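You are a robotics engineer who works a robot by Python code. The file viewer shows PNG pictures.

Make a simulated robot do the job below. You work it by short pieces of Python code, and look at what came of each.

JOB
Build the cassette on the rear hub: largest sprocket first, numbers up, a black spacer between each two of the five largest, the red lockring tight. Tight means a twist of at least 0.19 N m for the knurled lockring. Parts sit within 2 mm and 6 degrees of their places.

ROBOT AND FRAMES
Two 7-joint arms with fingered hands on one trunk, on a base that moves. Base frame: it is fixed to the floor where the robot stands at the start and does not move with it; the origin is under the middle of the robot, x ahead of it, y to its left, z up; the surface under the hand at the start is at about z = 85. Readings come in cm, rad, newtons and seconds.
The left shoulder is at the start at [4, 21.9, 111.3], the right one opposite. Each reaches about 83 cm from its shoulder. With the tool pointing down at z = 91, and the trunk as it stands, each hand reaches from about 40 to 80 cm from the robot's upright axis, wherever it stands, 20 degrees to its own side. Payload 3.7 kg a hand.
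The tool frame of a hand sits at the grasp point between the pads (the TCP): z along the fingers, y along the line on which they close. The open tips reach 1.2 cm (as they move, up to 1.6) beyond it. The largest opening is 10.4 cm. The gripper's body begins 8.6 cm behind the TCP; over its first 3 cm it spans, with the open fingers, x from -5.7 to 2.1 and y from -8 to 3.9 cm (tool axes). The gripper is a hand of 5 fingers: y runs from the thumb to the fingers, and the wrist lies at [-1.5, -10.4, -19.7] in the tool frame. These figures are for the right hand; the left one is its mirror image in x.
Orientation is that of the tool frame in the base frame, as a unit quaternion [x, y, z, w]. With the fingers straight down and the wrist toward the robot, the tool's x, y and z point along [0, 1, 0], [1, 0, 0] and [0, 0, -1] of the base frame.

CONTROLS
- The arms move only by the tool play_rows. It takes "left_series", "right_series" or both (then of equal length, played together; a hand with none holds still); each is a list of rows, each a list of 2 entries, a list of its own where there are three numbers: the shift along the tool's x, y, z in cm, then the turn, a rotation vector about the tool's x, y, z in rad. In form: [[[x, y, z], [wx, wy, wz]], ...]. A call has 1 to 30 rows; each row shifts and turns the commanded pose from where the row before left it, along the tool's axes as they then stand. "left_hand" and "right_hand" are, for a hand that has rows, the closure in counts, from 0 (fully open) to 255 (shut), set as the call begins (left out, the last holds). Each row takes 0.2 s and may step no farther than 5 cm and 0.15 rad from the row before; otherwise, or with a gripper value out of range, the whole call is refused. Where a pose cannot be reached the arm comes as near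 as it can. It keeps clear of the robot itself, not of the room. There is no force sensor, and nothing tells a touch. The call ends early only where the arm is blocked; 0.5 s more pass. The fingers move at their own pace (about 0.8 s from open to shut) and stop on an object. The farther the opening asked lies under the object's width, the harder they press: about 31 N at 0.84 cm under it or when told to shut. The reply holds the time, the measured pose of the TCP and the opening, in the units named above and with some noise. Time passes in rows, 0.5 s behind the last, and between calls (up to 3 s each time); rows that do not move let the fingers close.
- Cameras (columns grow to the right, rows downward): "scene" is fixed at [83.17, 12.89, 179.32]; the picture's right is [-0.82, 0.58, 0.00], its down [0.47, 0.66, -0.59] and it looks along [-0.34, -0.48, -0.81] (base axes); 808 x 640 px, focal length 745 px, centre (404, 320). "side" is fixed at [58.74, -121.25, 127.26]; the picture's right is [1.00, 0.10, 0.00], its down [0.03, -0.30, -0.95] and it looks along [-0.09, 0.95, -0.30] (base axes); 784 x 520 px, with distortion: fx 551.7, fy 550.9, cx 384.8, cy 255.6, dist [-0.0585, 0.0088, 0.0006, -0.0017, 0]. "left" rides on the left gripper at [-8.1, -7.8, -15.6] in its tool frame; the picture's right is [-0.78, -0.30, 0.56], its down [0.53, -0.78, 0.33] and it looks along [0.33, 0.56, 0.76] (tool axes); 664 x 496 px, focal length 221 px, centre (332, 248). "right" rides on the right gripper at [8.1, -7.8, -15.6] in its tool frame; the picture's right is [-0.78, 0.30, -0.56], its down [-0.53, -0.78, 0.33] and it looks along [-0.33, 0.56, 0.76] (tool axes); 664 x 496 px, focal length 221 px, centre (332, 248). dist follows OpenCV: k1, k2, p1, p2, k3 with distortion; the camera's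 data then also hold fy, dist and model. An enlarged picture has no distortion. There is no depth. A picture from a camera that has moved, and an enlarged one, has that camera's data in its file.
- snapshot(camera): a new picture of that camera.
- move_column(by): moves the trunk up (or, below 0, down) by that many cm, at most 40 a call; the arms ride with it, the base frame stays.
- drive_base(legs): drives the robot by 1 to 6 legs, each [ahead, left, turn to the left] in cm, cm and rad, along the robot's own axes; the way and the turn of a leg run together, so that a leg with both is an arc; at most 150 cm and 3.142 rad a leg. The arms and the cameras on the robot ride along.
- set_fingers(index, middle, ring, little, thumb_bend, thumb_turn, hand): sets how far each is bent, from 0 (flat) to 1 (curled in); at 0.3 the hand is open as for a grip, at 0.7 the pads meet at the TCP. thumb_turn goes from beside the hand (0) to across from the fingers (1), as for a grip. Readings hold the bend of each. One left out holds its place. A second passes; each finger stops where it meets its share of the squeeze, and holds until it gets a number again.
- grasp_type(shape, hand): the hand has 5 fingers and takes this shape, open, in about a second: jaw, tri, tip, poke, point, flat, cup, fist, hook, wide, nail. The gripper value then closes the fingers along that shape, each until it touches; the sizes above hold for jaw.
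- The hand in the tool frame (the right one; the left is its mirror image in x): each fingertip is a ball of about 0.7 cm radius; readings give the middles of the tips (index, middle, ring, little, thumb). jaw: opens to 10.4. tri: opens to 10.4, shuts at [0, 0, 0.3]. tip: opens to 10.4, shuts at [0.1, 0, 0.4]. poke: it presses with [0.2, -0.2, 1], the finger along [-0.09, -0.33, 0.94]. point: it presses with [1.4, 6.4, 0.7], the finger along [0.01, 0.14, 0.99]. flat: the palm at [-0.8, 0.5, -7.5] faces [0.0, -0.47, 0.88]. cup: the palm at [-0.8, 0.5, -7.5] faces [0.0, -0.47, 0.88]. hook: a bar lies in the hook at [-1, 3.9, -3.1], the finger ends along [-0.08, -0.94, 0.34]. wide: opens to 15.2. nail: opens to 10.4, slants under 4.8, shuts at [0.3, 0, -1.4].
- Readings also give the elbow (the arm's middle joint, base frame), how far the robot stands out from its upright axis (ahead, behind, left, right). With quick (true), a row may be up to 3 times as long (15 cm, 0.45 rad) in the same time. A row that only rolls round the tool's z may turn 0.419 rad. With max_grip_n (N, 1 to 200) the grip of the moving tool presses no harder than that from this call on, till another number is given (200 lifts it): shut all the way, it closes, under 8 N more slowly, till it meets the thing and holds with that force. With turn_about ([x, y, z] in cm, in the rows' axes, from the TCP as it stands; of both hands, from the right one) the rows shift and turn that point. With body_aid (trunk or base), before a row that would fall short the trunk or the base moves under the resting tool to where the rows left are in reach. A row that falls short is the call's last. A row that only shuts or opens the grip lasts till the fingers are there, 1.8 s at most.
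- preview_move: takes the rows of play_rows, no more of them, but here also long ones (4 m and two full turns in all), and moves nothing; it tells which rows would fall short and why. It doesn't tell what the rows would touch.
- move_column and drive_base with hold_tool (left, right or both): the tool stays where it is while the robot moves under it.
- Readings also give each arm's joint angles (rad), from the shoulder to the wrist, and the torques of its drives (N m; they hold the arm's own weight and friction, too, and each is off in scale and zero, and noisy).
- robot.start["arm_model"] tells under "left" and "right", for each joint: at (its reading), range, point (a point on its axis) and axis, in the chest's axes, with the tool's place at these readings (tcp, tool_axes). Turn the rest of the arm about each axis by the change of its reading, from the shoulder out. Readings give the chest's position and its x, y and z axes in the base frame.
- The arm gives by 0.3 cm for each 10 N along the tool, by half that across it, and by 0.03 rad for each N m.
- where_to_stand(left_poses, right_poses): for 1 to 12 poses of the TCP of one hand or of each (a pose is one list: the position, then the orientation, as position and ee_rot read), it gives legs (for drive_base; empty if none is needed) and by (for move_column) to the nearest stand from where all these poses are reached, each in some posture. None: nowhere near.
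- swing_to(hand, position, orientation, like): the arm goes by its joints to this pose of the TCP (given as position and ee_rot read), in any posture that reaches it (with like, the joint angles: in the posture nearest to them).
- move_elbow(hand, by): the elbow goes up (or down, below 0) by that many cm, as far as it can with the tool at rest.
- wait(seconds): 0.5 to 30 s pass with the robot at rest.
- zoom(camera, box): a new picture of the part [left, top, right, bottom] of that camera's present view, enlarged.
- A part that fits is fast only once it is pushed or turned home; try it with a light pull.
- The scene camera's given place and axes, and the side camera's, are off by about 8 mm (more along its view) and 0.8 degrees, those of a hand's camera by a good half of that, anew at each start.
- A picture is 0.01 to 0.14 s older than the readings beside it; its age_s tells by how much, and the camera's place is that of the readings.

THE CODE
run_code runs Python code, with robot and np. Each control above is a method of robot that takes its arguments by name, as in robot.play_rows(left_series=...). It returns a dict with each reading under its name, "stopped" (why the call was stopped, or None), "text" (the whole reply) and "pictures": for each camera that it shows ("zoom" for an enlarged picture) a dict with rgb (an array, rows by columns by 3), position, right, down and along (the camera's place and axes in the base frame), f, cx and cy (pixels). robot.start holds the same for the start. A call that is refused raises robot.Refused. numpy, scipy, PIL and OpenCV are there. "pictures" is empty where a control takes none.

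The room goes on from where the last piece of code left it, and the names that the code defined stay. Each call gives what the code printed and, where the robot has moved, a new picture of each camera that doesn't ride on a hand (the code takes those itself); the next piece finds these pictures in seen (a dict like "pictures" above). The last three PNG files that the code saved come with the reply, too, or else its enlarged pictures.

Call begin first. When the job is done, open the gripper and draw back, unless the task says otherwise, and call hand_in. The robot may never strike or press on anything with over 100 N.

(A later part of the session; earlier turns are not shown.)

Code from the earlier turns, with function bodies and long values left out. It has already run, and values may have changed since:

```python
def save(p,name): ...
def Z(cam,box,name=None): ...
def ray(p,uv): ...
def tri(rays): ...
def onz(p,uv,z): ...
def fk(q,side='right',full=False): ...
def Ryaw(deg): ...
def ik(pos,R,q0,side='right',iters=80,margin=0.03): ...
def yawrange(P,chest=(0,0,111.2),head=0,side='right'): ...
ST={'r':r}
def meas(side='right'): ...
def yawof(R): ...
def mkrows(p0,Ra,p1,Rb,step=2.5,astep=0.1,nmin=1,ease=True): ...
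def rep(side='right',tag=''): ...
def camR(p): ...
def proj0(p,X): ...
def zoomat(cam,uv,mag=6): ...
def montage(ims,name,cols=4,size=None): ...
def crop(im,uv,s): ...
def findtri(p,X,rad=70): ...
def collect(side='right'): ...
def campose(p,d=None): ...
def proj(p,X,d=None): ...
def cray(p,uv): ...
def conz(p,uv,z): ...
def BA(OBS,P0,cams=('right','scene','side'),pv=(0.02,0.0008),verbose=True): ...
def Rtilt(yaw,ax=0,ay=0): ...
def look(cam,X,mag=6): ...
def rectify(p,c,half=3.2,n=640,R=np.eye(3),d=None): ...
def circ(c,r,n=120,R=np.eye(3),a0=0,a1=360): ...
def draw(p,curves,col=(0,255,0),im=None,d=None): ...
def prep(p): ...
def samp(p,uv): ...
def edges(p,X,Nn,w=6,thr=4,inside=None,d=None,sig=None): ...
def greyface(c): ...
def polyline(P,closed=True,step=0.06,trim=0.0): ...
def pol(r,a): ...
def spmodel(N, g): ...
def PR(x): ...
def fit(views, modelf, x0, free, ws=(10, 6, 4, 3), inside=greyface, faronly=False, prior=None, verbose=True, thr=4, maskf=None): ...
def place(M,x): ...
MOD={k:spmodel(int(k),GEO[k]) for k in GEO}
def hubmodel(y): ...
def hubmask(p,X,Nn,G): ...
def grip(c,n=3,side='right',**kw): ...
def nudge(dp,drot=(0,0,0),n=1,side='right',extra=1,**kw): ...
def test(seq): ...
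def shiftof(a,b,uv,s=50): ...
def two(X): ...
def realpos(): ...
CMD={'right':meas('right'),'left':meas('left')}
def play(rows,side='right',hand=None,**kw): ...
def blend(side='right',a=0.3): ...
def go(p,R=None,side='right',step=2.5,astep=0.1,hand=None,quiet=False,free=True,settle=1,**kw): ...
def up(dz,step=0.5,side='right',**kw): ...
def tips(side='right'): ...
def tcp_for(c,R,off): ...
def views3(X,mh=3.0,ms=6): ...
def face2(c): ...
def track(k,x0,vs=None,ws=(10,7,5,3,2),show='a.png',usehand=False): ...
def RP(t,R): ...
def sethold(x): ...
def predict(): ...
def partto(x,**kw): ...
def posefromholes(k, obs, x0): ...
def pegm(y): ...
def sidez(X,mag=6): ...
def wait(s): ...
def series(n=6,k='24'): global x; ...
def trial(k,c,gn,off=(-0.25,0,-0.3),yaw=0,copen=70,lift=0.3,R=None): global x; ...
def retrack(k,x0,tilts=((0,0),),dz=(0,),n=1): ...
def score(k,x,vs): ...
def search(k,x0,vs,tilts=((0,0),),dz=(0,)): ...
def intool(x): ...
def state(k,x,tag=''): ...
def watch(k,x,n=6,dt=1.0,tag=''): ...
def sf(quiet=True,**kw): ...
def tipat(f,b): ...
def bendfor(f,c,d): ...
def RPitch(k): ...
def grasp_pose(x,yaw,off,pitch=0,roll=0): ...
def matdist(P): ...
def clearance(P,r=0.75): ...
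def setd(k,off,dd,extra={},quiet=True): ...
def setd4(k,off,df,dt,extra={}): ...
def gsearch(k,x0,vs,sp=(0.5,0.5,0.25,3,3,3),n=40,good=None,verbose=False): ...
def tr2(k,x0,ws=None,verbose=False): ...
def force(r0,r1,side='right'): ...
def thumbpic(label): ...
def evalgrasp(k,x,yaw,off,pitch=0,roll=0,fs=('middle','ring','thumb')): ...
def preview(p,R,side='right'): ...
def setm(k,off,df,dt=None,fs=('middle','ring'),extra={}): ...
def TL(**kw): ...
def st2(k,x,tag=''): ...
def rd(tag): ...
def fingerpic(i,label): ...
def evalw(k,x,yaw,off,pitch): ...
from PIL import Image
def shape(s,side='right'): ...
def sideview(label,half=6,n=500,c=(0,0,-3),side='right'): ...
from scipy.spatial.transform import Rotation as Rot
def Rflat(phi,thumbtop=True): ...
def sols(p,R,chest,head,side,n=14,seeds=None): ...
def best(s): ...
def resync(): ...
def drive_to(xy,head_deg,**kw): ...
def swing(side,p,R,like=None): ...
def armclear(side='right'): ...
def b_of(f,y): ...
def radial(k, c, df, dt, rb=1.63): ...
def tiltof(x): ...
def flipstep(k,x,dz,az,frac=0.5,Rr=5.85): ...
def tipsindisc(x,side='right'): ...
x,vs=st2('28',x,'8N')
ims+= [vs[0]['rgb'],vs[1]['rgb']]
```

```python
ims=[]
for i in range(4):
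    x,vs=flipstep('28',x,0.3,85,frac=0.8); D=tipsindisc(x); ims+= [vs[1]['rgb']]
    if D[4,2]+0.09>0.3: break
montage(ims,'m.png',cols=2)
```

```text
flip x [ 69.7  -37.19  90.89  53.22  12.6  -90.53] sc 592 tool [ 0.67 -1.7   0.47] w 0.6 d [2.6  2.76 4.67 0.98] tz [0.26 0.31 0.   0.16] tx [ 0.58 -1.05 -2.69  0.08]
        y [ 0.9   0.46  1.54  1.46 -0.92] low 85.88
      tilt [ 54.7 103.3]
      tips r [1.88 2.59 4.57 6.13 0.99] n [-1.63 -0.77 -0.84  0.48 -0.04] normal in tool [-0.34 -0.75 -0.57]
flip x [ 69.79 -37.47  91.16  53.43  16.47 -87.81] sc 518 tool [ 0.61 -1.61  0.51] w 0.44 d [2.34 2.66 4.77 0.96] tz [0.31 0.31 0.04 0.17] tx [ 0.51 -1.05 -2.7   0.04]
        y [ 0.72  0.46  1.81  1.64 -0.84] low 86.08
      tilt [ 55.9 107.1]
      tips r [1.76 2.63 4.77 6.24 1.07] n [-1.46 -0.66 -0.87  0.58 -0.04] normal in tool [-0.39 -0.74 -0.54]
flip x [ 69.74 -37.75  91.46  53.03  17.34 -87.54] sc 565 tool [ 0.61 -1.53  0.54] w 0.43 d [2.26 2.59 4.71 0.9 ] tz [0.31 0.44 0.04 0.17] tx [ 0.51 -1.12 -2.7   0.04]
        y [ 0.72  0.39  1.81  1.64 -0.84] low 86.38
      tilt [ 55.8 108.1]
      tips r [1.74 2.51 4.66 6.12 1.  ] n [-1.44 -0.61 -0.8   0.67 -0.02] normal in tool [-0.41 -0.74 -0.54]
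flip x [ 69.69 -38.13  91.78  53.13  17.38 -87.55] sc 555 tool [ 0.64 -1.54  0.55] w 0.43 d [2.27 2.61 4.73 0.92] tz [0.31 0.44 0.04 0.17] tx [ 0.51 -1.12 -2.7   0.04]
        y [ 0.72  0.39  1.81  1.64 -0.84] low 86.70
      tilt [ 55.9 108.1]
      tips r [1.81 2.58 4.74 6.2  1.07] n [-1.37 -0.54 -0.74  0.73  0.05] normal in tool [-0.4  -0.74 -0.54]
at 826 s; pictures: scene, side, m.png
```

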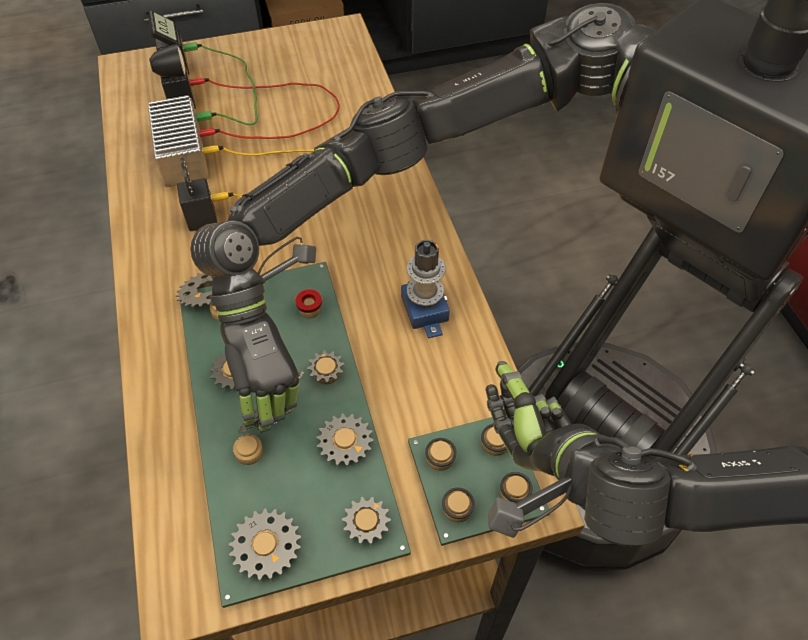

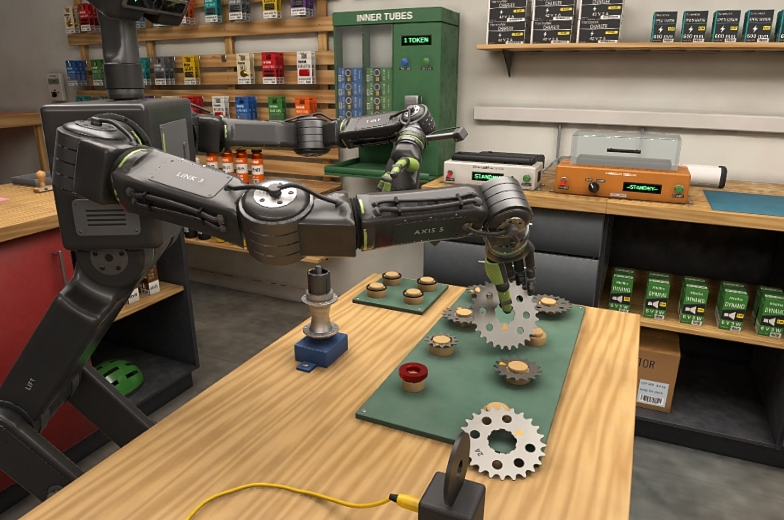

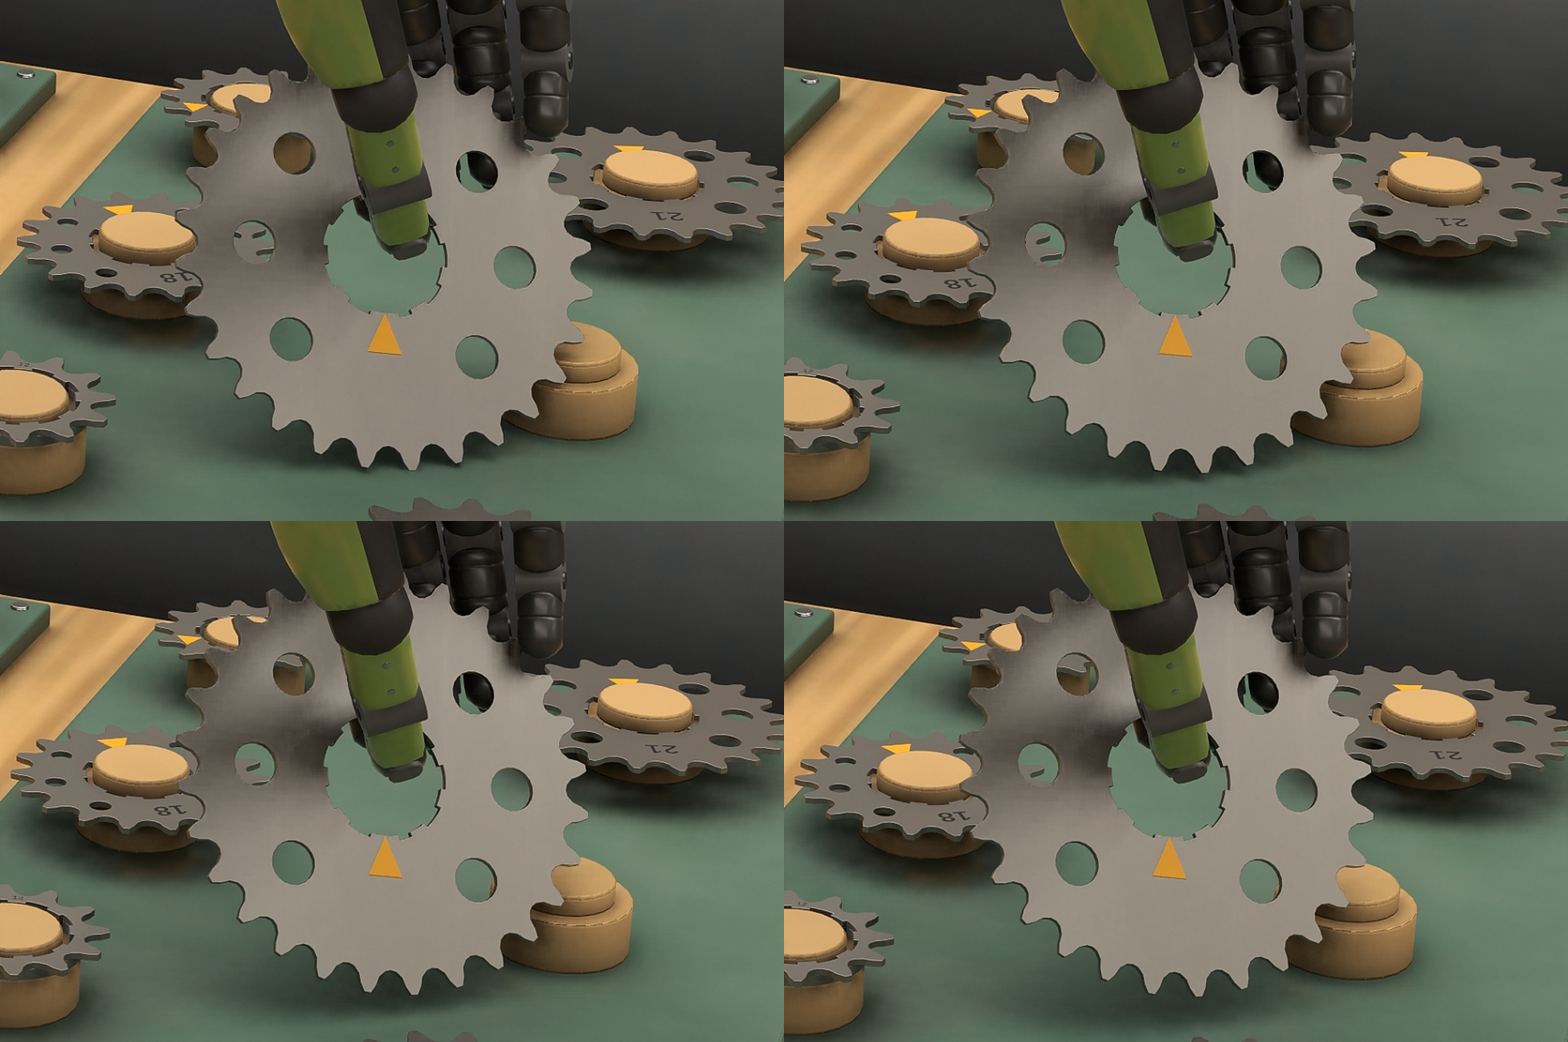

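```python
p,R=CMD['right']; go(p+np.array([0,1.0,-0.3]),R,step=0.3,quiet=True)
x=x+np.array([0,1,-.3,0,0,0]); x,vs=st2('28',x,'back'); D=tipsindisc(x)
wait(4); x,vs=st2('28',x,'wait'); D=tipsindisc(x)
p,R=CMD['right']
for d in ([-.8,0,0.3],[0,0,0],[0,.8,0.3],[0,0,0]): go(p+np.array(d),R,step=0.5,quiet=True)
x,vs=st2('28',x,'wiggle'); D=tipsindisc(x); sethold(x)
pr,Rr=CMD['right']; t,Rd=PR(x); HOLD_R=(Rr.T@(t-pr),Rr.T@Rd)
def leftpinch(t,Rd,beta,rp=4.5):
    e=Rd@np.array([np.cos(np.radians(beta)),np.sin(np.radians(beta)),0]); z=-e; y=-Rd[:,2]; R=np.c_[np.cross(y,z),y,z]
    return t-0.09*Rd[:,2]+e*(rp+0.35),R
r=ST['r'];CH=np.array(r['chest position']);HD=np.degrees(r['robot x, y, heading'][2]);qr=np.array(r['right_joint angles']);ql=np.array(r['left_joint angles'])
for C in ([52,-32,99.],[55,-36,99.]):
  for dy in (-70,-85,-100):
    Rz=Rot.from_euler('z',dy,degrees=True).as_matrix(); Rd2=Rz@Rd; R2=Rz@Rr; p2=np.array(C)-R2@HOLD_R[0]
    pl,Rl=leftpinch(np.array(C),Rd2,-75)
    a=sols(p2,R2,CH,HD,'right',n=0,seeds=[qr]); b=sols(pl,Rl,CH,HD,'left',n=0,seeds=[ql])
    print(C,dy,'R',best(a),np.round(a[0][1],2) if a else '','L',best(b),(np.round(b[0][1],2),np.round(b[0][2]),np.round(b[0][3])) if b else '',np.round(Rl[:,2],2))
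montage([vs[0]['rgb'],vs[1]['rgb']],'m.png',cols=2)
```

```text
back x [ 69.69 -37.12  91.42  53.82  15.84 -88.15] sc 545 tool [ 0.7  -1.57  0.6 ] w 0.38 d [2.33 2.62 4.63 0.99] tz [0.32 0.4  0.02 0.17] tx [ 0.55 -1.02 -2.67  0.04]
        y [ 0.75  0.41  1.6   1.7  -0.84] low 86.32
      tips r [1.85 2.65 4.72 6.35 1.18] n [-1.47 -0.66 -0.72  0.53 -0.  ] normal in tool [-0.38 -0.75 -0.54]
wait x [ 69.73 -37.11  91.59  51.63  17.34 -88.28] sc 529 tool [ 0.62 -1.55  0.44] w 0.39 d [2.4  2.61 4.64 1.01] tz [0.26 0.42 0.01 0.23] tx [ 0.56 -1.18 -2.65  0.12]
        y [ 0.85  0.34  1.74  1.74 -0.67] low 86.60
      tips r [1.88 2.68 4.73 6.26 1.11] n [-1.53 -0.54 -0.72  0.6  -0.24] normal in tool [-0.41 -0.72 -0.56]
wiggle x [ 69.73 -37.21  91.6   51.37  17.8  -87.96] sc 556 tool [ 0.61 -1.63  0.43] w 0.32 d [2.48 2.58 4.69 1.08] tz [0.26 0.4  0.01 0.23] tx [ 0.56 -1.1  -2.65  0.12]
        y [ 0.85  0.3   1.74  1.74 -0.67] low 86.60
      tips r [1.8  2.44 4.58 6.1  0.98] n [-1.55 -0.54 -0.71  0.64 -0.26] normal in tool [-0.42 -0.72 -0.56]
   in hand [ 0.608 -1.629  0.432] normal [-0.418 -0.719 -0.555]
[52, -32, 99.0] -70 R 0.37 [ 1.3   0.71 -1.2   2.03  0.74 -1.64  0.93] L None  [ 0.61 -0.79 -0.03]
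[52, -32, 99.0] -85 R 0.15 [ 1.3   0.61 -1.2   1.98  0.68 -1.85  1.13] L 0.03 (array([ 0.73,  0.39, -1.05,  1.99, -2.83,  0.87, -0.49]), array([19., 11., 95.]), array([ 34., -13., 105.])) [ 0.39 -0.92 -0.03]
[52, -32, 99.0] -100 R 0.04 [ 1.41  0.55 -1.33  1.9   0.75 -1.97  1.41] L 0.5 (array([ 1.1 ,  0.53, -1.39,  1.8 , -2.36,  0.45, -0.65]), array([ 23.,  15., 104.]), array([ 39.,  -9., 105.])) [ 0.14 -0.99 -0.03]
[55, -36, 99.0] -70 R 0.49 [ 1.3   0.81 -1.19  1.96  0.78 -1.52  0.82] L None  [ 0.61 -0.79 -0.03]
[55, -36, 99.0] -85 R 0.28 [ 1.31  0.72 -1.19  1.93  0.7  -1.73  1.04] L None  [ 0.39 -0.92 -0.03]
[55, -36, 99.0] -100 R 0.08 [ 1.3   0.63 -1.18  1.86  0.65 -1.93  1.22] L 0.51 (array([ 1.15,  0.38, -1.42,  1.64, -2.36,  0.43, -0.64]), array([ 26.,  11., 105.]), array([ 42., -13., 105.])) [ 0.14 -0.99 -0.03]
at 835 s; pictures: scene, side, m.png
```

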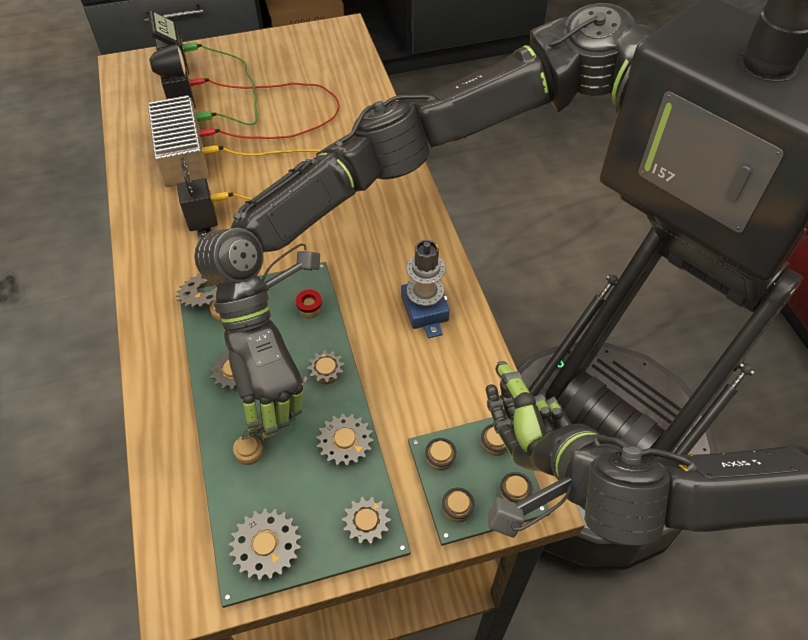

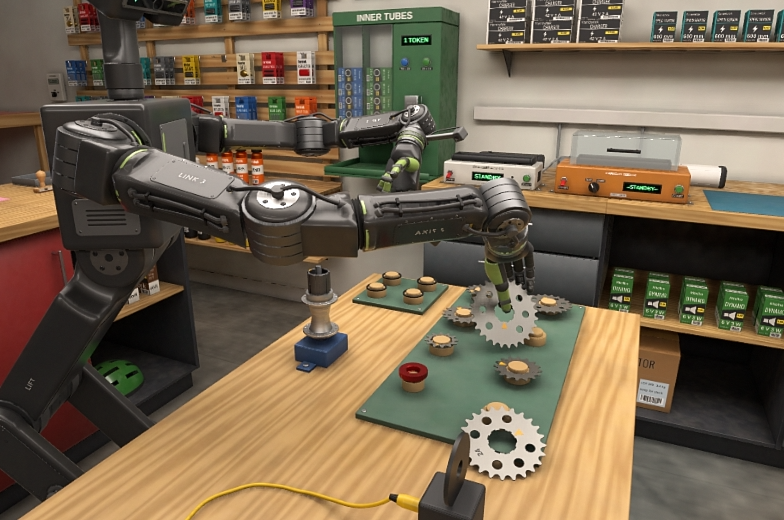

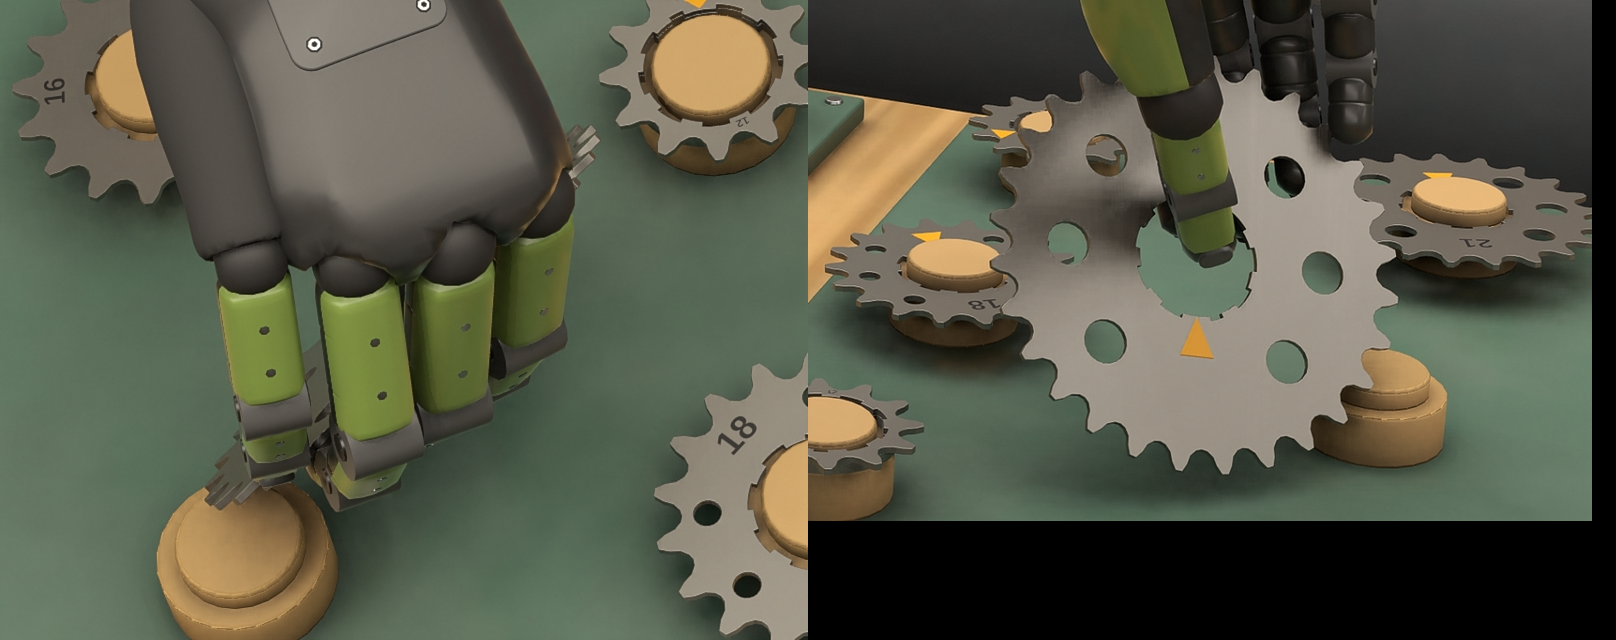

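```python
def lowest_left(pl,Rl):
    pts=np.array([[-1.7,3.6,-1.5],[1.7,4.2,-1.5],[1.7,5.7,-3.5],[-1.7,5,-3.5],[3.5,4,-3],[5.3,3.5,-4],[5.8,3.9,-9],[-2.1,3.9,-9],[5.8,0,-12],[5.8,-8,-12],[1.5+5,-10.4,-19.7],[1.5,-5.4,-19.7]])
    return (pl+pts@Rl.T)[:,2].min()
res=[]
for C in ([55,-36,99.],[57,-38,99.],[53,-33,99.]):
 for dy in (-80,-90,-100,-110):
  for ly in (0,10,20):
   for lx in (0,12):
    for beta in (-75,-88):
     Rz=Rot.from_euler('z',dy,degrees=True).as_matrix()
     R2=Rz@Rr@Rot.from_euler('yx',[ly,lx],degrees=True).as_matrix(); Rd2=R2@HOLD_R[1]; p2=np.array(C)-R2@HOLD_R[0]
     pl,Rl=leftpinch(np.array(C),Rd2,beta)
     a=sols(p2,R2,CH,HD,'right',n=0,seeds=[np.array([1.3,.7,-1.2,1.9,.7,-1.7,1.])]); b=sols(pl,Rl,CH,HD,'left',n=0,seeds=[np.array([1.2,.45,-1.4,1.6,-1.9,.5,-.65])])
     if a and b: res.append((min(a[0][0],b[0][0]),C,dy,ly,lx,beta,round(np.degrees(np.arccos(Rd2[2,2]))),np.round(Rl[:,2],2),round(lowest_left(pl,Rl),1),np.round(a[0][1],2),np.round(b[0][1],2),np.round(b[0][2])))
res.sort(key=lambda t:-t[0])
for q in res[:14]: print(*q)
Image.fromarray(np.zeros((8,8,3),np.uint8)).save('n.png')
```

```text
0.5456583235831189 [57, -38, 99.0] -90 20 0 -88 63 [ 0.2  -0.83 -0.52] 98.2 [ 1.17  0.91 -1.01  1.92  0.83 -1.43  1.11] [ 1.53  0.14 -1.57  1.55 -2.2   0.97 -0.65] [ 32.   5. 116.]
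0.5167937115098136 [55, -36, 99.0] -90 20 0 -88 63 [ 0.2  -0.83 -0.52] 98.2 [ 1.16  0.88 -1.02  1.99  0.8  -1.49  1.19] [ 1.52  0.23 -1.56  1.67 -2.23  1.   -0.61] [ 31.   7. 115.]
0.50779783878659 [57, -38, 99.0] -80 20 12 -75 54 [ 0.36 -0.84 -0.41] 96.8 [ 1.23  0.84 -1.    1.71  1.08 -1.47  0.86] [ 1.43  0.14 -1.5   1.63 -2.35  1.1  -0.29] [ 31.   5. 113.]
0.5024760474889209 [55, -36, 99.0] -80 20 0 -88 63 [ 0.34 -0.78 -0.52] 98.2 [ 1.16  0.92 -1.01  1.96  0.9  -1.36  1.  ] [ 1.5   0.17 -1.54  1.73 -2.36  1.19 -0.38] [ 31.   6. 115.]
0.4963942258460864 [57, -38, 99.0] -80 20 0 -88 63 [ 0.34 -0.78 -0.52] 98.2 [ 1.16  0.94 -1.01  1.88  0.94 -1.3   0.92] [ 1.5   0.09 -1.55  1.61 -2.34  1.15 -0.41] [ 32.   3. 115.]
0.49246617026919504 [55, -36, 99.0] -80 20 12 -88 54 [ 0.19 -0.81 -0.56] 98.7 [ 1.22  0.82 -1.    1.79  1.05 -1.51  0.95] [ 1.57  0.16 -1.54  1.57 -2.01  1.12 -0.57] [ 31.   5. 117.]
0.49218530750534795 [53, -33, 99.0] -80 20 0 -88 63 [ 0.34 -0.78 -0.52] 98.2 [ 1.16  0.85 -1.03  2.02  0.85 -1.44  1.09] [ 1.49  0.28 -1.53  1.87 -2.37  1.22 -0.36] [ 30.   9. 114.]
0.48920961157787346 [55, -36, 99.0] -80 20 12 -75 54 [ 0.36 -0.84 -0.41] 96.8 [ 1.22  0.82 -1.    1.79  1.05 -1.51  0.95] [ 1.41  0.22 -1.49  1.75 -2.37  1.14 -0.26] [ 31.   7. 112.]
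0.4789894359830517 [57, -38, 99.0] -80 20 12 -88 54 [ 0.19 -0.81 -0.56] 98.7 [ 1.23  0.84 -1.    1.71  1.08 -1.47  0.86] [ 1.57  0.08 -1.54  1.44 -1.98  1.09 -0.62] [ 32.   3. 117.]
0.4528087889465031 [57, -38, 99.0] -90 20 12 -75 54 [ 0.21 -0.89 -0.41] 96.8 [ 1.22  0.83 -0.99  1.74  0.99 -1.55  1.05] [ 1.46  0.18 -1.53  1.56 -2.17  0.92 -0.55] [ 31.   6. 114.]
0.4528087889465031 [57, -38, 99.0] -90 20 12 -88 54 [ 0.05 -0.83 -0.56] 98.7 [ 1.22  0.83 -0.99  1.74  0.99 -1.55  1.05] [ 1.58  0.09 -1.55  1.34 -1.82  0.99 -0.92] [ 32.   3. 117.]
0.44321970773126895 [57, -38, 99.0] -100 20 0 -75 63 [ 0.17 -0.92 -0.35] 96.1 [ 1.17  0.86 -1.03  1.93  0.75 -1.56  1.29] [ 1.38  0.24 -1.52  1.59 -2.36  0.73 -0.65] [ 30.   8. 111.]
0.44321970773126895 [57, -38, 99.0] -100 20 0 -88 63 [ 0.05 -0.85 -0.52] 98.2 [ 1.17  0.86 -1.03  1.93  0.75 -1.56  1.29] [ 1.53  0.16 -1.57  1.44 -1.98  0.82 -0.99] [ 31.   5. 116.]
0.43640277296568875 [53, -33, 99.0] -80 20 12 -75 54 [ 0.36 -0.84 -0.41] 96.8 [ 1.21  0.77 -1.01  1.86  1.02 -1.57  1.04] [ 1.4   0.32 -1.48  1.89 -2.38  1.16 -0.25] [ 29.  10. 112.]
at 835 s; pictures: n.png
```

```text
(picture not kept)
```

```python
def carry(p,R,tag,k='28',step=0.8,astep=0.04):
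    global x,vs
    sethold(x); go(p,R,step=step,astep=astep,quiet=True); x,vs=st2(k,predict(),tag); D=tipsindisc(x); print(tiltof(x),armclear()); return D
pr,Rr=CMD['right']
D=carry(pr+np.array([0,0,3.6]),Rr,'up')
Rz=Rot.from_euler('z',-40,degrees=True).as_matrix(); R1=Rz@Rr@Rot.from_euler('yx',[6,0],degrees=True).as_matrix()
D=carry(np.array([58,-36,95.3])-R1@HOLD_R[0],R1,'mid')
montage([vs[0]['rgb'],vs[1]['rgb']],'m.png',cols=2)
```

```text
in hand [ 0.608 -1.629  0.432] normal [-0.418 -0.719 -0.555]
up x [ 69.77 -37.36  95.15  51.22  17.84 -87.9 ] sc 573 tool [ 0.56 -1.74  0.48] w 0.32 d [2.59 2.66 4.74 1.16] tz [0.26 0.34 0.01 0.23] tx [ 0.56 -1.08 -2.65  0.12]
        y [ 0.85  0.35  1.74  1.74 -0.67] low 90.17
      tips r [1.88 2.51 4.63 6.15 1.04] n [-1.6  -0.59 -0.74  0.6  -0.3 ] normal in tool [-0.42 -0.72 -0.56]
(np.float64(54.2372609356815), np.float64(109.20650062835485)) ([16.4, 16.1], [38.35, -54.53, 111.88])
   in hand [ 0.564 -1.742  0.476] normal [-0.419 -0.717 -0.557]
mid x [  57.87  -35.95   95.37   55.45  -14.75 -130.13] sc 459 tool [ 0.7  -1.68  0.39] w 0.31 d [2.54 2.7  4.79 1.17] tz [0.26 0.34 0.01 0.23] tx [ 0.56 -1.08 -2.65  0.12]
        y [ 0.85  0.35  1.74  1.74 -0.67] low 90.20
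      tips r [1.93 2.6  4.72 6.22 1.11] n [-1.57 -0.54 -0.66  0.71 -0.28] normal in tool [-0.44 -0.71 -0.54]
(np.float64(57.373498417148916), np.float64(75.10524728874069)) ([25.7, 15.9], [32.43, -66.07, 110.47])
at 842 s; pictures: scene, side, m.png
```

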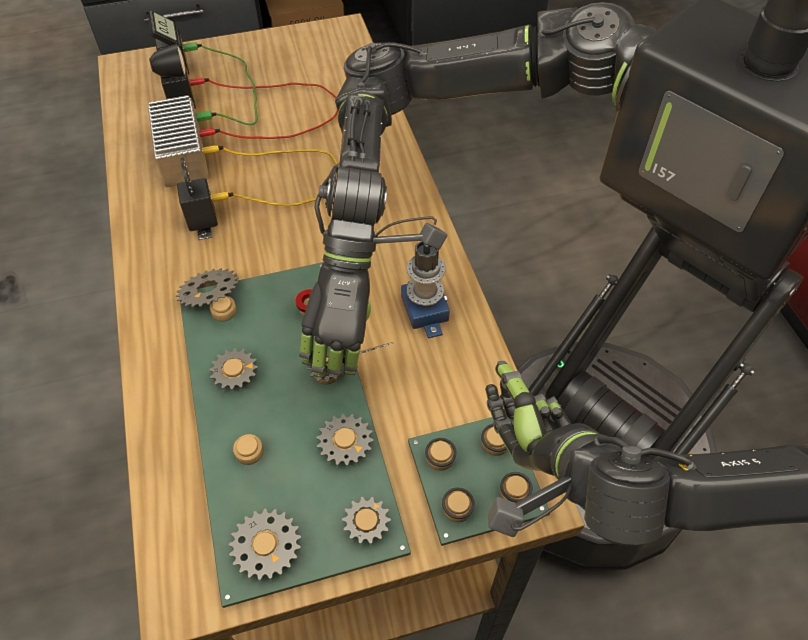

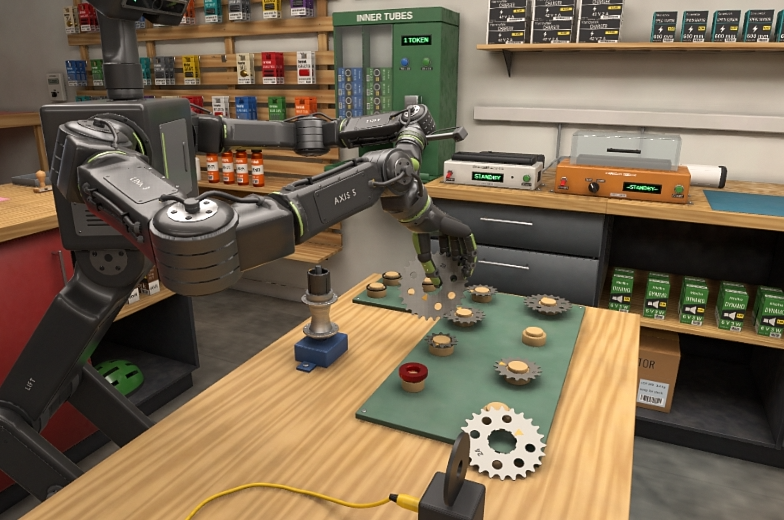

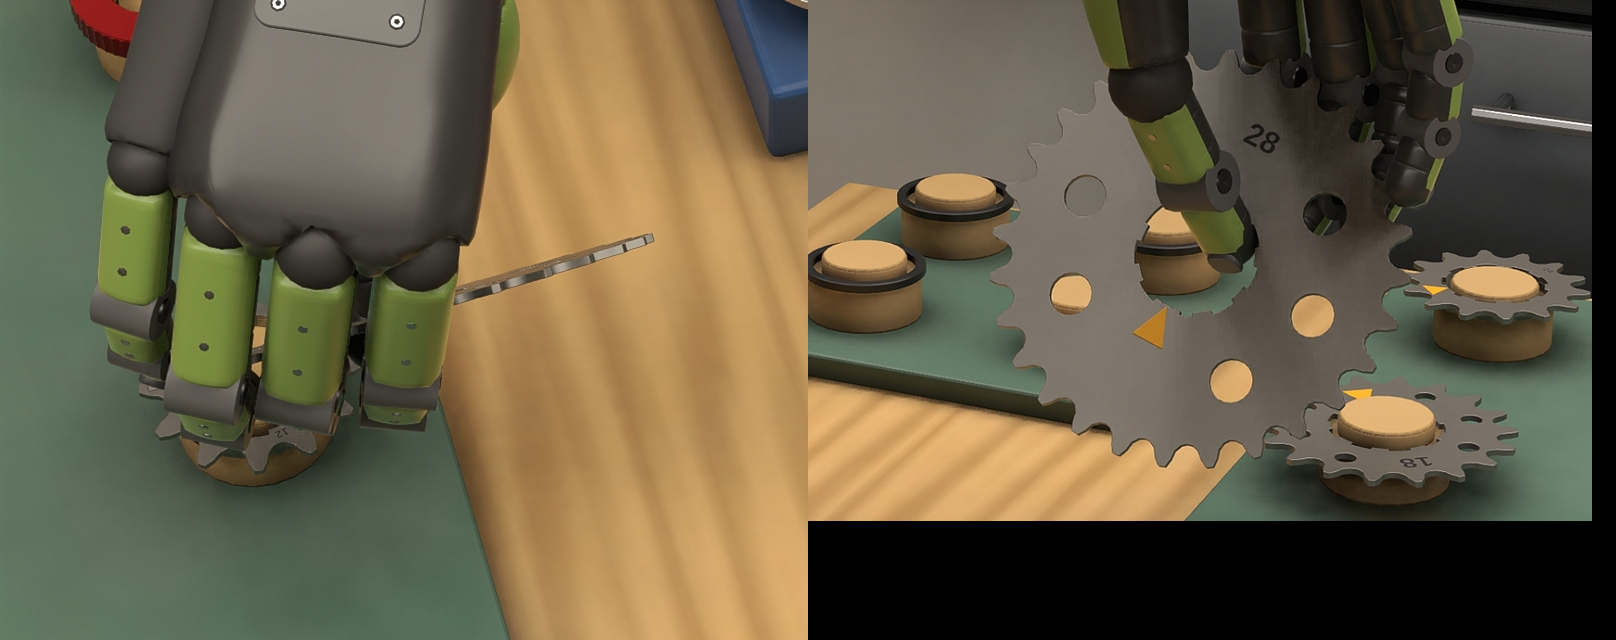

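```python
Rz=Rot.from_euler('z',-82,degrees=True).as_matrix(); R2=Rz@Rr@Rot.from_euler('yx',[18,12],degrees=True).as_matrix()
D=carry(np.array([54.5,-35.5,94.8])-R2@HOLD_R[0],R2,'ho')
D=carry(np.array([54.5,-35.5,93.8])-R2@HOLD_R[0],R2,'ho')
t,Rd=PR(x); pl,Rl=leftpinch(t,Rd,-80); print(pl,np.round(Rl,2),lowest_left(pl,Rl),lowest_left(pl-5*Rl[:,2],Rl))
r=ST['r'];ql=np.array(r['left_joint angles'])
for d in (0,5,9):
    b=sols(pl-d*Rl[:,2],Rl,CH,HD,'left',n=0,seeds=[ql]); print(d,best(b),(np.round(b[0][1],2),np.round(b[0][2]),np.round(b[0][3])) if b else '')
print(CMD['left'][0],ql)
print(preview(pl-6*Rl[:,2],Rl,'left'))
montage([vs[0]['rgb'],vs[1]['rgb']],'m.png',cols=2)
```

```text
in hand [ 0.704 -1.681  0.385] normal [-0.442 -0.714 -0.543]
ho x [ 54.27 -35.38  94.84  35.75 -39.06 176.37] sc 447 tool [ 0.74 -1.84  0.45] w 0.4 d [2.7  2.85 4.93 1.41] tz [0.26 0.34 0.01 0.23] tx [ 0.56 -1.08 -2.65  0.04]
        y [ 0.85  0.35  1.74  1.74 -0.62] low 89.94
      tips r [2.1  2.75 4.87 6.35 1.34] n [-1.57 -0.54 -0.62  0.77 -0.29] normal in tool [-0.44 -0.7  -0.56]
(np.float64(52.95323855339675), np.float64(42.46358702529222)) ([24.4, 14.9], [33.05, -64.63, 110.44])
   in hand [ 0.739 -1.84   0.451] normal [-0.447 -0.699 -0.558]
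ho x [ 54.3  -35.53  93.87  36.37 -39.76 176.29] sc 456 tool [ 0.65 -1.85  0.39] w 0.34 d [2.54 2.79 4.87 1.37] tz [0.33 0.34 0.01 0.23] tx [ 0.51 -1.08 -2.65  0.04]
        y [ 0.69  0.35  1.74  1.74 -0.62] low 88.91
      tips r [1.96 2.79 4.91 6.38 1.37] n [-1.56 -0.61 -0.7   0.69 -0.37] normal in tool [-0.45 -0.71 -0.55]
(np.float64(53.886183311652275), np.float64(42.445538906840355)) ([24.3, 14.1], [33.06, -64.54, 109.98])
[ 52.952 -31.449  96.126] [[-0.75  0.6   0.29]
 [ 0.11  0.55 -0.83]
 [-0.65 -0.59 -0.48]] 92.51229447183994 94.89537831753694
0 0.6 (array([ 1.56,  0.21, -1.76,  1.7 , -2.26,  0.93, -0.21]), array([ 31.,   7., 116.]), array([ 40., -21., 111.]))
5 0.64 (array([ 1.6 ,  0.35, -1.73,  1.84, -2.22,  0.96, -0.25]), array([ 29.,  11., 117.]), array([ 38., -16., 113.]))
9 0.57 (array([ 1.62,  0.47, -1.69,  1.94, -2.17,  0.98, -0.3 ]), array([ 27.,  14., 118.]), array([ 37., -13., 115.]))
[ 50. -16. 108.] [ 1.454  0.49  -1.292  1.157 -0.859  1.51  -1.318]
every row is in reach
left fingertips at the last pose, as now bent (base frame): [[53.2, -25.8, 98.2], [51.9, -25.6, 97.0], [47.3, -22.0, 100.4], [46.3, -21.4, 100.0], [50.1, -27.8, 100.1]]
at 848 s; pictures: scene, side, m.png
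```

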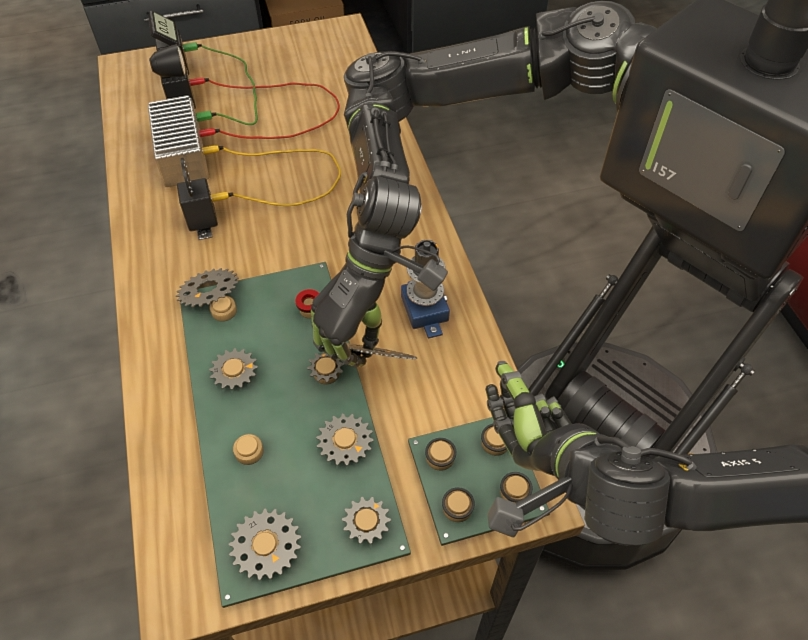

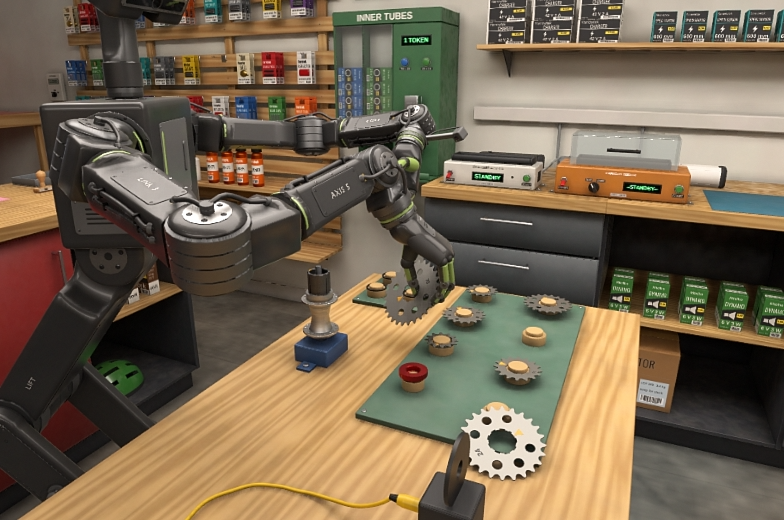

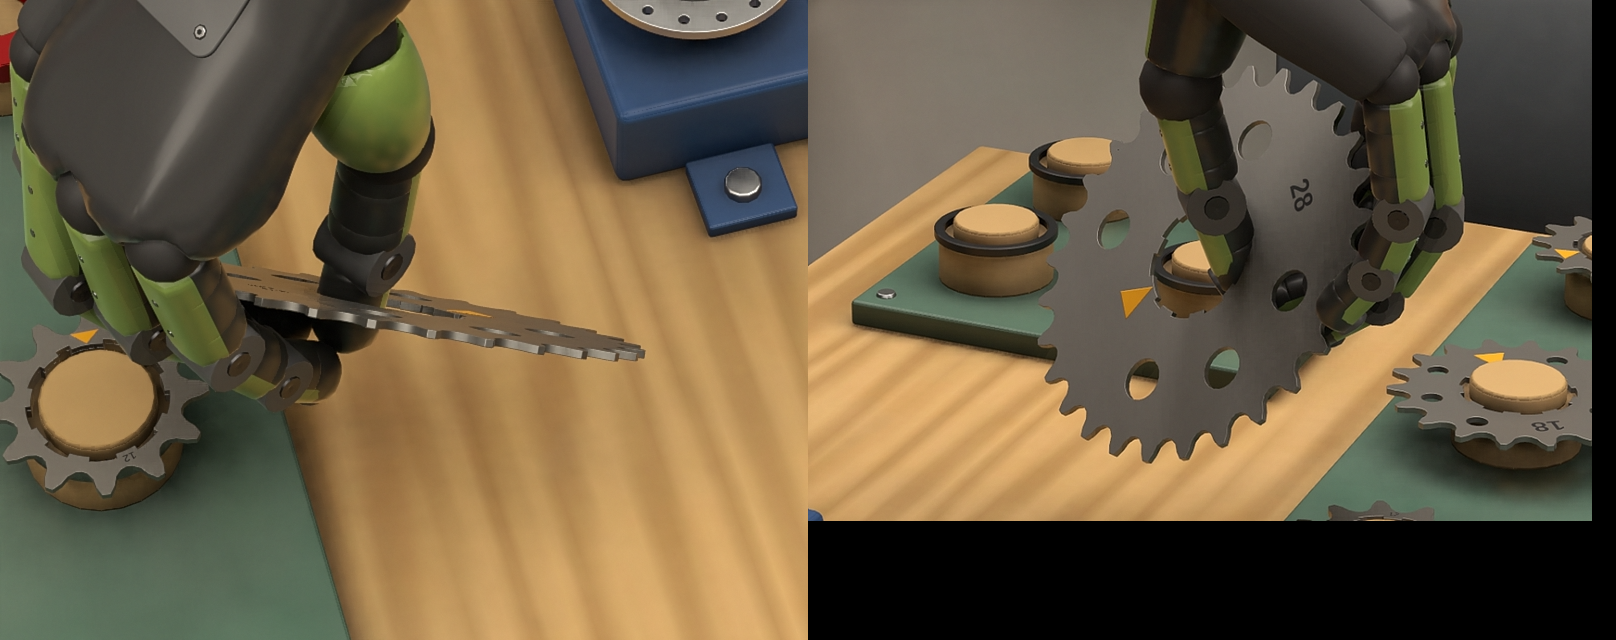

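```python
X=np.array(MOD['28'][0]); rr=np.hypot(X[:,0],X[:,1]); H=X[(rr>2.5)&(rr<5)][:,:2]
from scipy.cluster.hierarchy import fclusterdata
lab=fclusterdata(H,0.6,criterion='distance'); HC=np.array([H[lab==l].mean(0) for l in set(lab)])
print([(round(np.hypot(*c),2),round(np.degrees(np.arctan2(c[1],c[0])))) for c in HC], np.linalg.norm(H[lab==1]-H[lab==1].mean(0),axis=1).mean())
for beta in (-60,-65,-70,-75,-80,-85,-90):
    e=np.array([np.cos(np.radians(beta)),np.sin(np.radians(beta))]);s=np.array([-e[1],e[0]])
    pl,Rl=leftpinch(t,Rd,beta,4.55)
    pr,Rr2=CMD['right']
    print(beta,[round(np.linalg.norm(HC-(e*4.55+s*o),axis=1).min(),2) for o in (-.95,0,.95)],'cams',round(np.linalg.norm(pl+Rl@[-8.1,-7.8,-15.6]-pr-Rr2@[8.1,-7.8,-15.6]),1), np.round(Rl.T@(pr+Rr2@[8.1,-7.8,-15.6]-pl),1))
Image.fromarray(np.zeros((8,8,3),np.uint8)).save('n.png')
```

```text
[(np.float64(3.68), -40), (np.float64(3.68), -130), (np.float64(3.68), -85), (np.float64(3.68), 50), (np.float64(3.68), 95), (np.float64(3.68), 140)] 0.5960000000000001
-60 [np.float64(1.36), np.float64(1.67), np.float64(1.13)] cams 10.8 [-12.   -9.6  -5.7]
-65 [np.float64(1.13), np.float64(1.67), np.float64(1.36)] cams 9.5 [-11.   -9.6  -6.7]
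-70 [np.float64(0.99), np.float64(1.38), np.float64(1.63)] cams 8.4 [-10.   -9.6  -7.6]
-75 [np.float64(0.97), np.float64(1.12), np.float64(1.84)] cams 7.4 [-8.8 -9.6 -8.5]
-80 [np.float64(1.08), np.float64(0.94), np.float64(1.55)] cams 6.7 [-7.6 -9.6 -9.2]
-85 [np.float64(1.29), np.float64(0.87), np.float64(1.29)] cams 6.3 [-6.4 -9.6 -9.8]
-90 [np.float64(1.55), np.float64(0.94), np.float64(1.08)] cams 6.4 [ -5.1  -9.6 -10.3]
at 848 s; pictures: n.png
```

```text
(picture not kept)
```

```python
BETA=-62
pl,Rl=leftpinch(t,Rd,BETA,4.5); print(pl,lowest_left(pl,Rl))
print(preview(pl-7*Rl[:,2],Rl,'left'))
go(np.array([50,-18,104.]),Rl,side='left',step=2,astep=0.08)
go(pl-6*Rl[:,2],Rl,side='left',step=1.5)
x,vs=st2('28',x,'pre'); t,Rd=PR(x); pl,Rl=leftpinch(t,Rd,BETA,4.5)
go(pl-2.5*Rl[:,2],Rl,side='left',step=1)
x,vs=st2('28',x,'pre'); D=tipsindisc(x,'left')
montage([vs[0]['rgb'],vs[1]['rgb']],'m.png',cols=2)
```

```text
[ 51.897 -31.475  95.035] 89.9106238311878
every row is in reach
left fingertips at the last pose, as now bent (base frame): [[50.3, -24.8, 96.2], [49.2, -25.1, 94.8], [43.6, -21.9, 96.7], [42.5, -21.6, 96.0], [47.2, -27.1, 98.0]]
go left [ 50. -18. 104.] yaw 42.4 err [-0.02 -0.03 -0.04] [-0.04  0.18 -0.27] q [ 1.41  0.7  -1.52  2.15 -2.53  1.01 -0.08]
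go left [ 48.863 -26.525  96.545] yaw 42.4 err [ 0.03 -0.08 -0.08] [0.11 0.39 0.12] q [ 1.22  0.43 -1.59  2.04 -2.84  1.14  0.08]
pre x [ 54.31 -35.62  93.88  36.6  -39.61 176.63] sc 466 tool [ 0.55 -1.84  0.37] w 0.2 d [2.53 2.77 4.8  1.19] tz [0.33 0.37 0.01 0.18] tx [ 0.51 -1.18 -2.65  0.13]
        y [ 0.69  0.33  1.74  1.74 -0.72] low 88.91
go left [ 50.615 -29.528  95.671] yaw 42.7 err [ 0.14  0.14 -0.08] [-0.07 -0.1  -0.13] q [ 1.2   0.32 -1.59  1.92 -2.86  1.12  0.08]
pre x [ 54.33 -35.66  93.89  36.49 -39.47 176.76] sc 497 tool [ 0.51 -1.83  0.35] w 0.19 d [2.51 2.74 4.7  1.38] tz [0.3  0.37 0.01 0.16] tx [ 0.59 -1.18 -2.75  0.07]
        y [ 0.68  0.33  1.56  1.74 -0.52] low 88.94
      tips r [ 7.11  7.07 13.15 13.99  7.07] n [-2.2  -2.23  0.47  0.55  1.86] normal in tool [-0. -1.  0.]
at 855 s; pictures: scene, side, m.png
```

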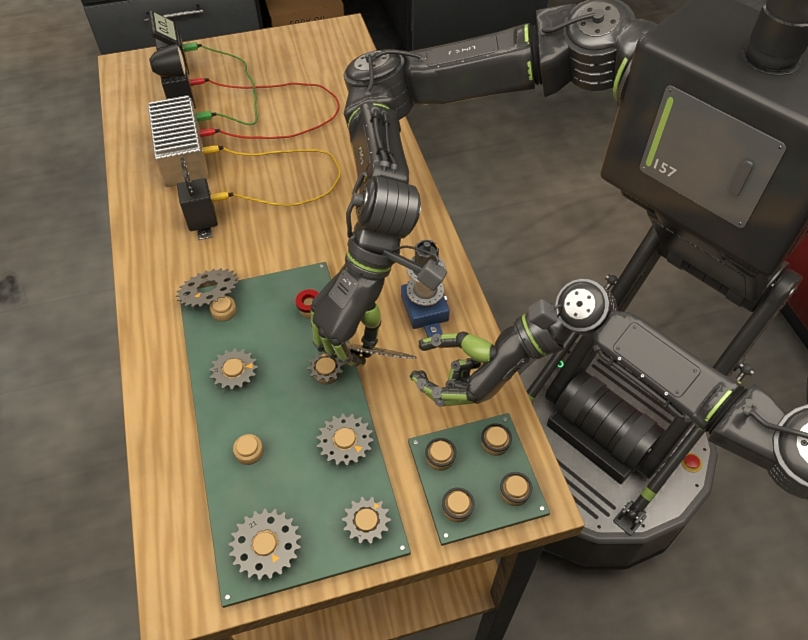

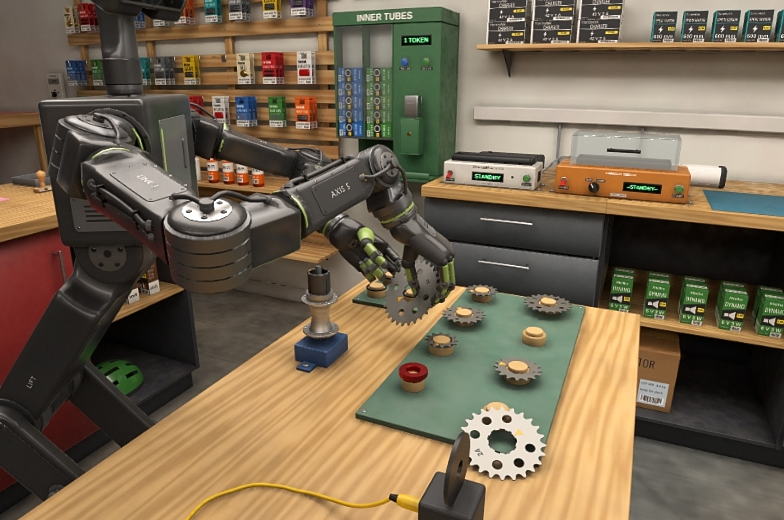

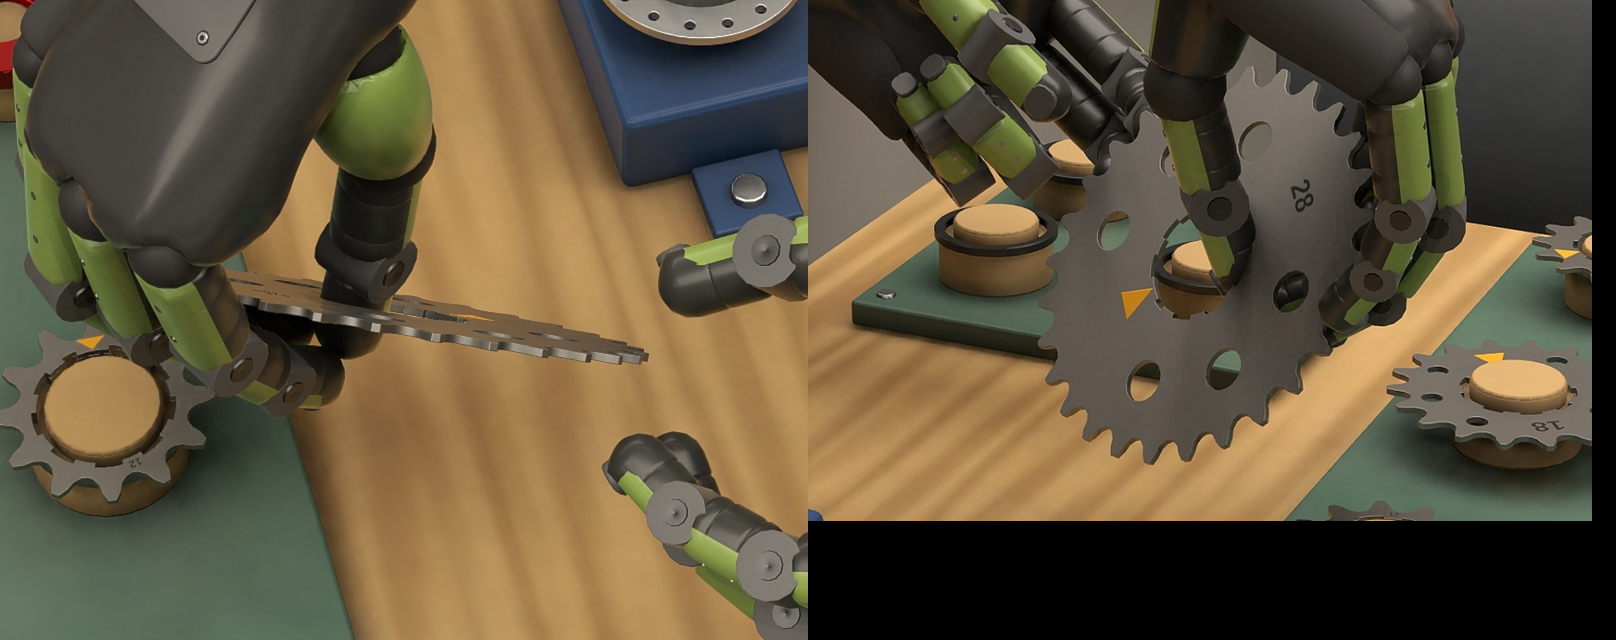

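```python
ST['r']=robot.move_elbow(hand='left',by=8); r=ST['r']; print(r['stopped'],r['left_joint angles'],r['left_elbow'],r['left_position'],CMD['left'][0])
x,vs=st2('28',x,'pre'); t,Rd=PR(x); pl,Rl=leftpinch(t,Rd,BETA,4.5)
go(pl,Rl,side='left',step=0.6)
x,vs=st2('28',x,'at'); D=tipsindisc(x,'left'); ims=[vs[0]['rgb'],vs[1]['rgb']]
grip(232,4,side='left',max_grip_n=200); x,vs=st2('28',x,'232'); D=tipsindisc(x,'left')
grip(255,6,side='left',max_grip_n=25); x,vs=st2('28',x,'255'); D=tipsindisc(x,'left'); print(ST['r']['left_fingertips'],ST['r']['left_width'])
montage(ims+[vs[0]['rgb'],vs[1]['rgb']],'m.png',cols=2)
```

```text
None [1.489, 0.274, -1.901, 1.922, -2.834, 1.026, 0.412] [29.76, 8.75, 114.72] [50.73, -29.39, 95.54] [ 50.655 -29.487  95.647]
pre x [ 54.33 -35.58  94.04  36.24 -39.88 173.86] sc 480 tool [ 0.61 -1.84  0.21] w 0.23 d [2.45 2.53 4.78 1.43] tz [0.25 0.26 0.01 0.16] tx [ 0.61 -0.96 -2.75  0.07]
        y [ 0.61  0.14  1.56  1.61 -0.52] low 89.08
go left [ 52.065 -31.494  95.356] yaw 42.3 err [-0.01 -0.02  0.19] [0.09 0.08 0.16] q [ 1.51  0.2  -1.89  1.82 -2.74  0.98  0.35]
at x [ 54.22 -35.53  94.12  37.01 -39.72 175.01] sc 484 tool [ 0.67 -1.95  0.15] w 0.21 d [2.5  2.7  4.9  1.43] tz [0.33 0.34 0.01 0.25] tx [ 0.66 -1.1  -2.75  0.05]
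        y [ 0.55  0.08  1.56  1.62 -0.66] low 89.14
      tips r [ 4.53  4.44 10.56 11.44  4.45] n [-1.99 -2.    0.67  0.75  2.07] normal in tool [ 0.   -1.    0.01]
232 x [ 54.25 -35.61  94.11  38.01 -39.48 176.08] sc 511 tool [ 0.59 -1.94  0.15] w 0.16 d [2.49 2.71 4.83 1.38] tz [0.33 0.3  0.01 0.25] tx [ 0.66 -1.09 -2.75  0.05]
        y [ 0.55  0.19  1.56  1.71 -0.66] low 89.10
      tips r [ 4.54  4.48 10.65 11.57  4.53] n [-1.37 -1.27  0.5   0.6   1.18] normal in tool [ 0.01 -1.    0.02]
255 x [ 54.29 -35.48  94.13  37.36 -41.33 174.41] sc 493 tool [ 0.72 -1.89  0.14] w 0.12 d [2.44 2.76 4.89 1.4 ] tz [0.33 0.3  0.01 0.25] tx [ 0.66 -1.09 -2.75  0.05]
        y [ 0.55  0.19  1.56  1.54 -0.66] low 89.06
      tips r [ 4.43  4.41 11.5  12.33  4.4 ] n [-0.62 -0.72  0.49  0.63  0.44] normal in tool [ 0.04 -1.    0.  ]
[[-1.06, 0.54, 0.42], [0.6, 0.7, 0.34], [2.47, -0.47, -6.53], [3.7, -0.57, -7.06], [-0.12, -0.49, 0.32]] 0.01
at 862 s; pictures: scene, side, m.png
```

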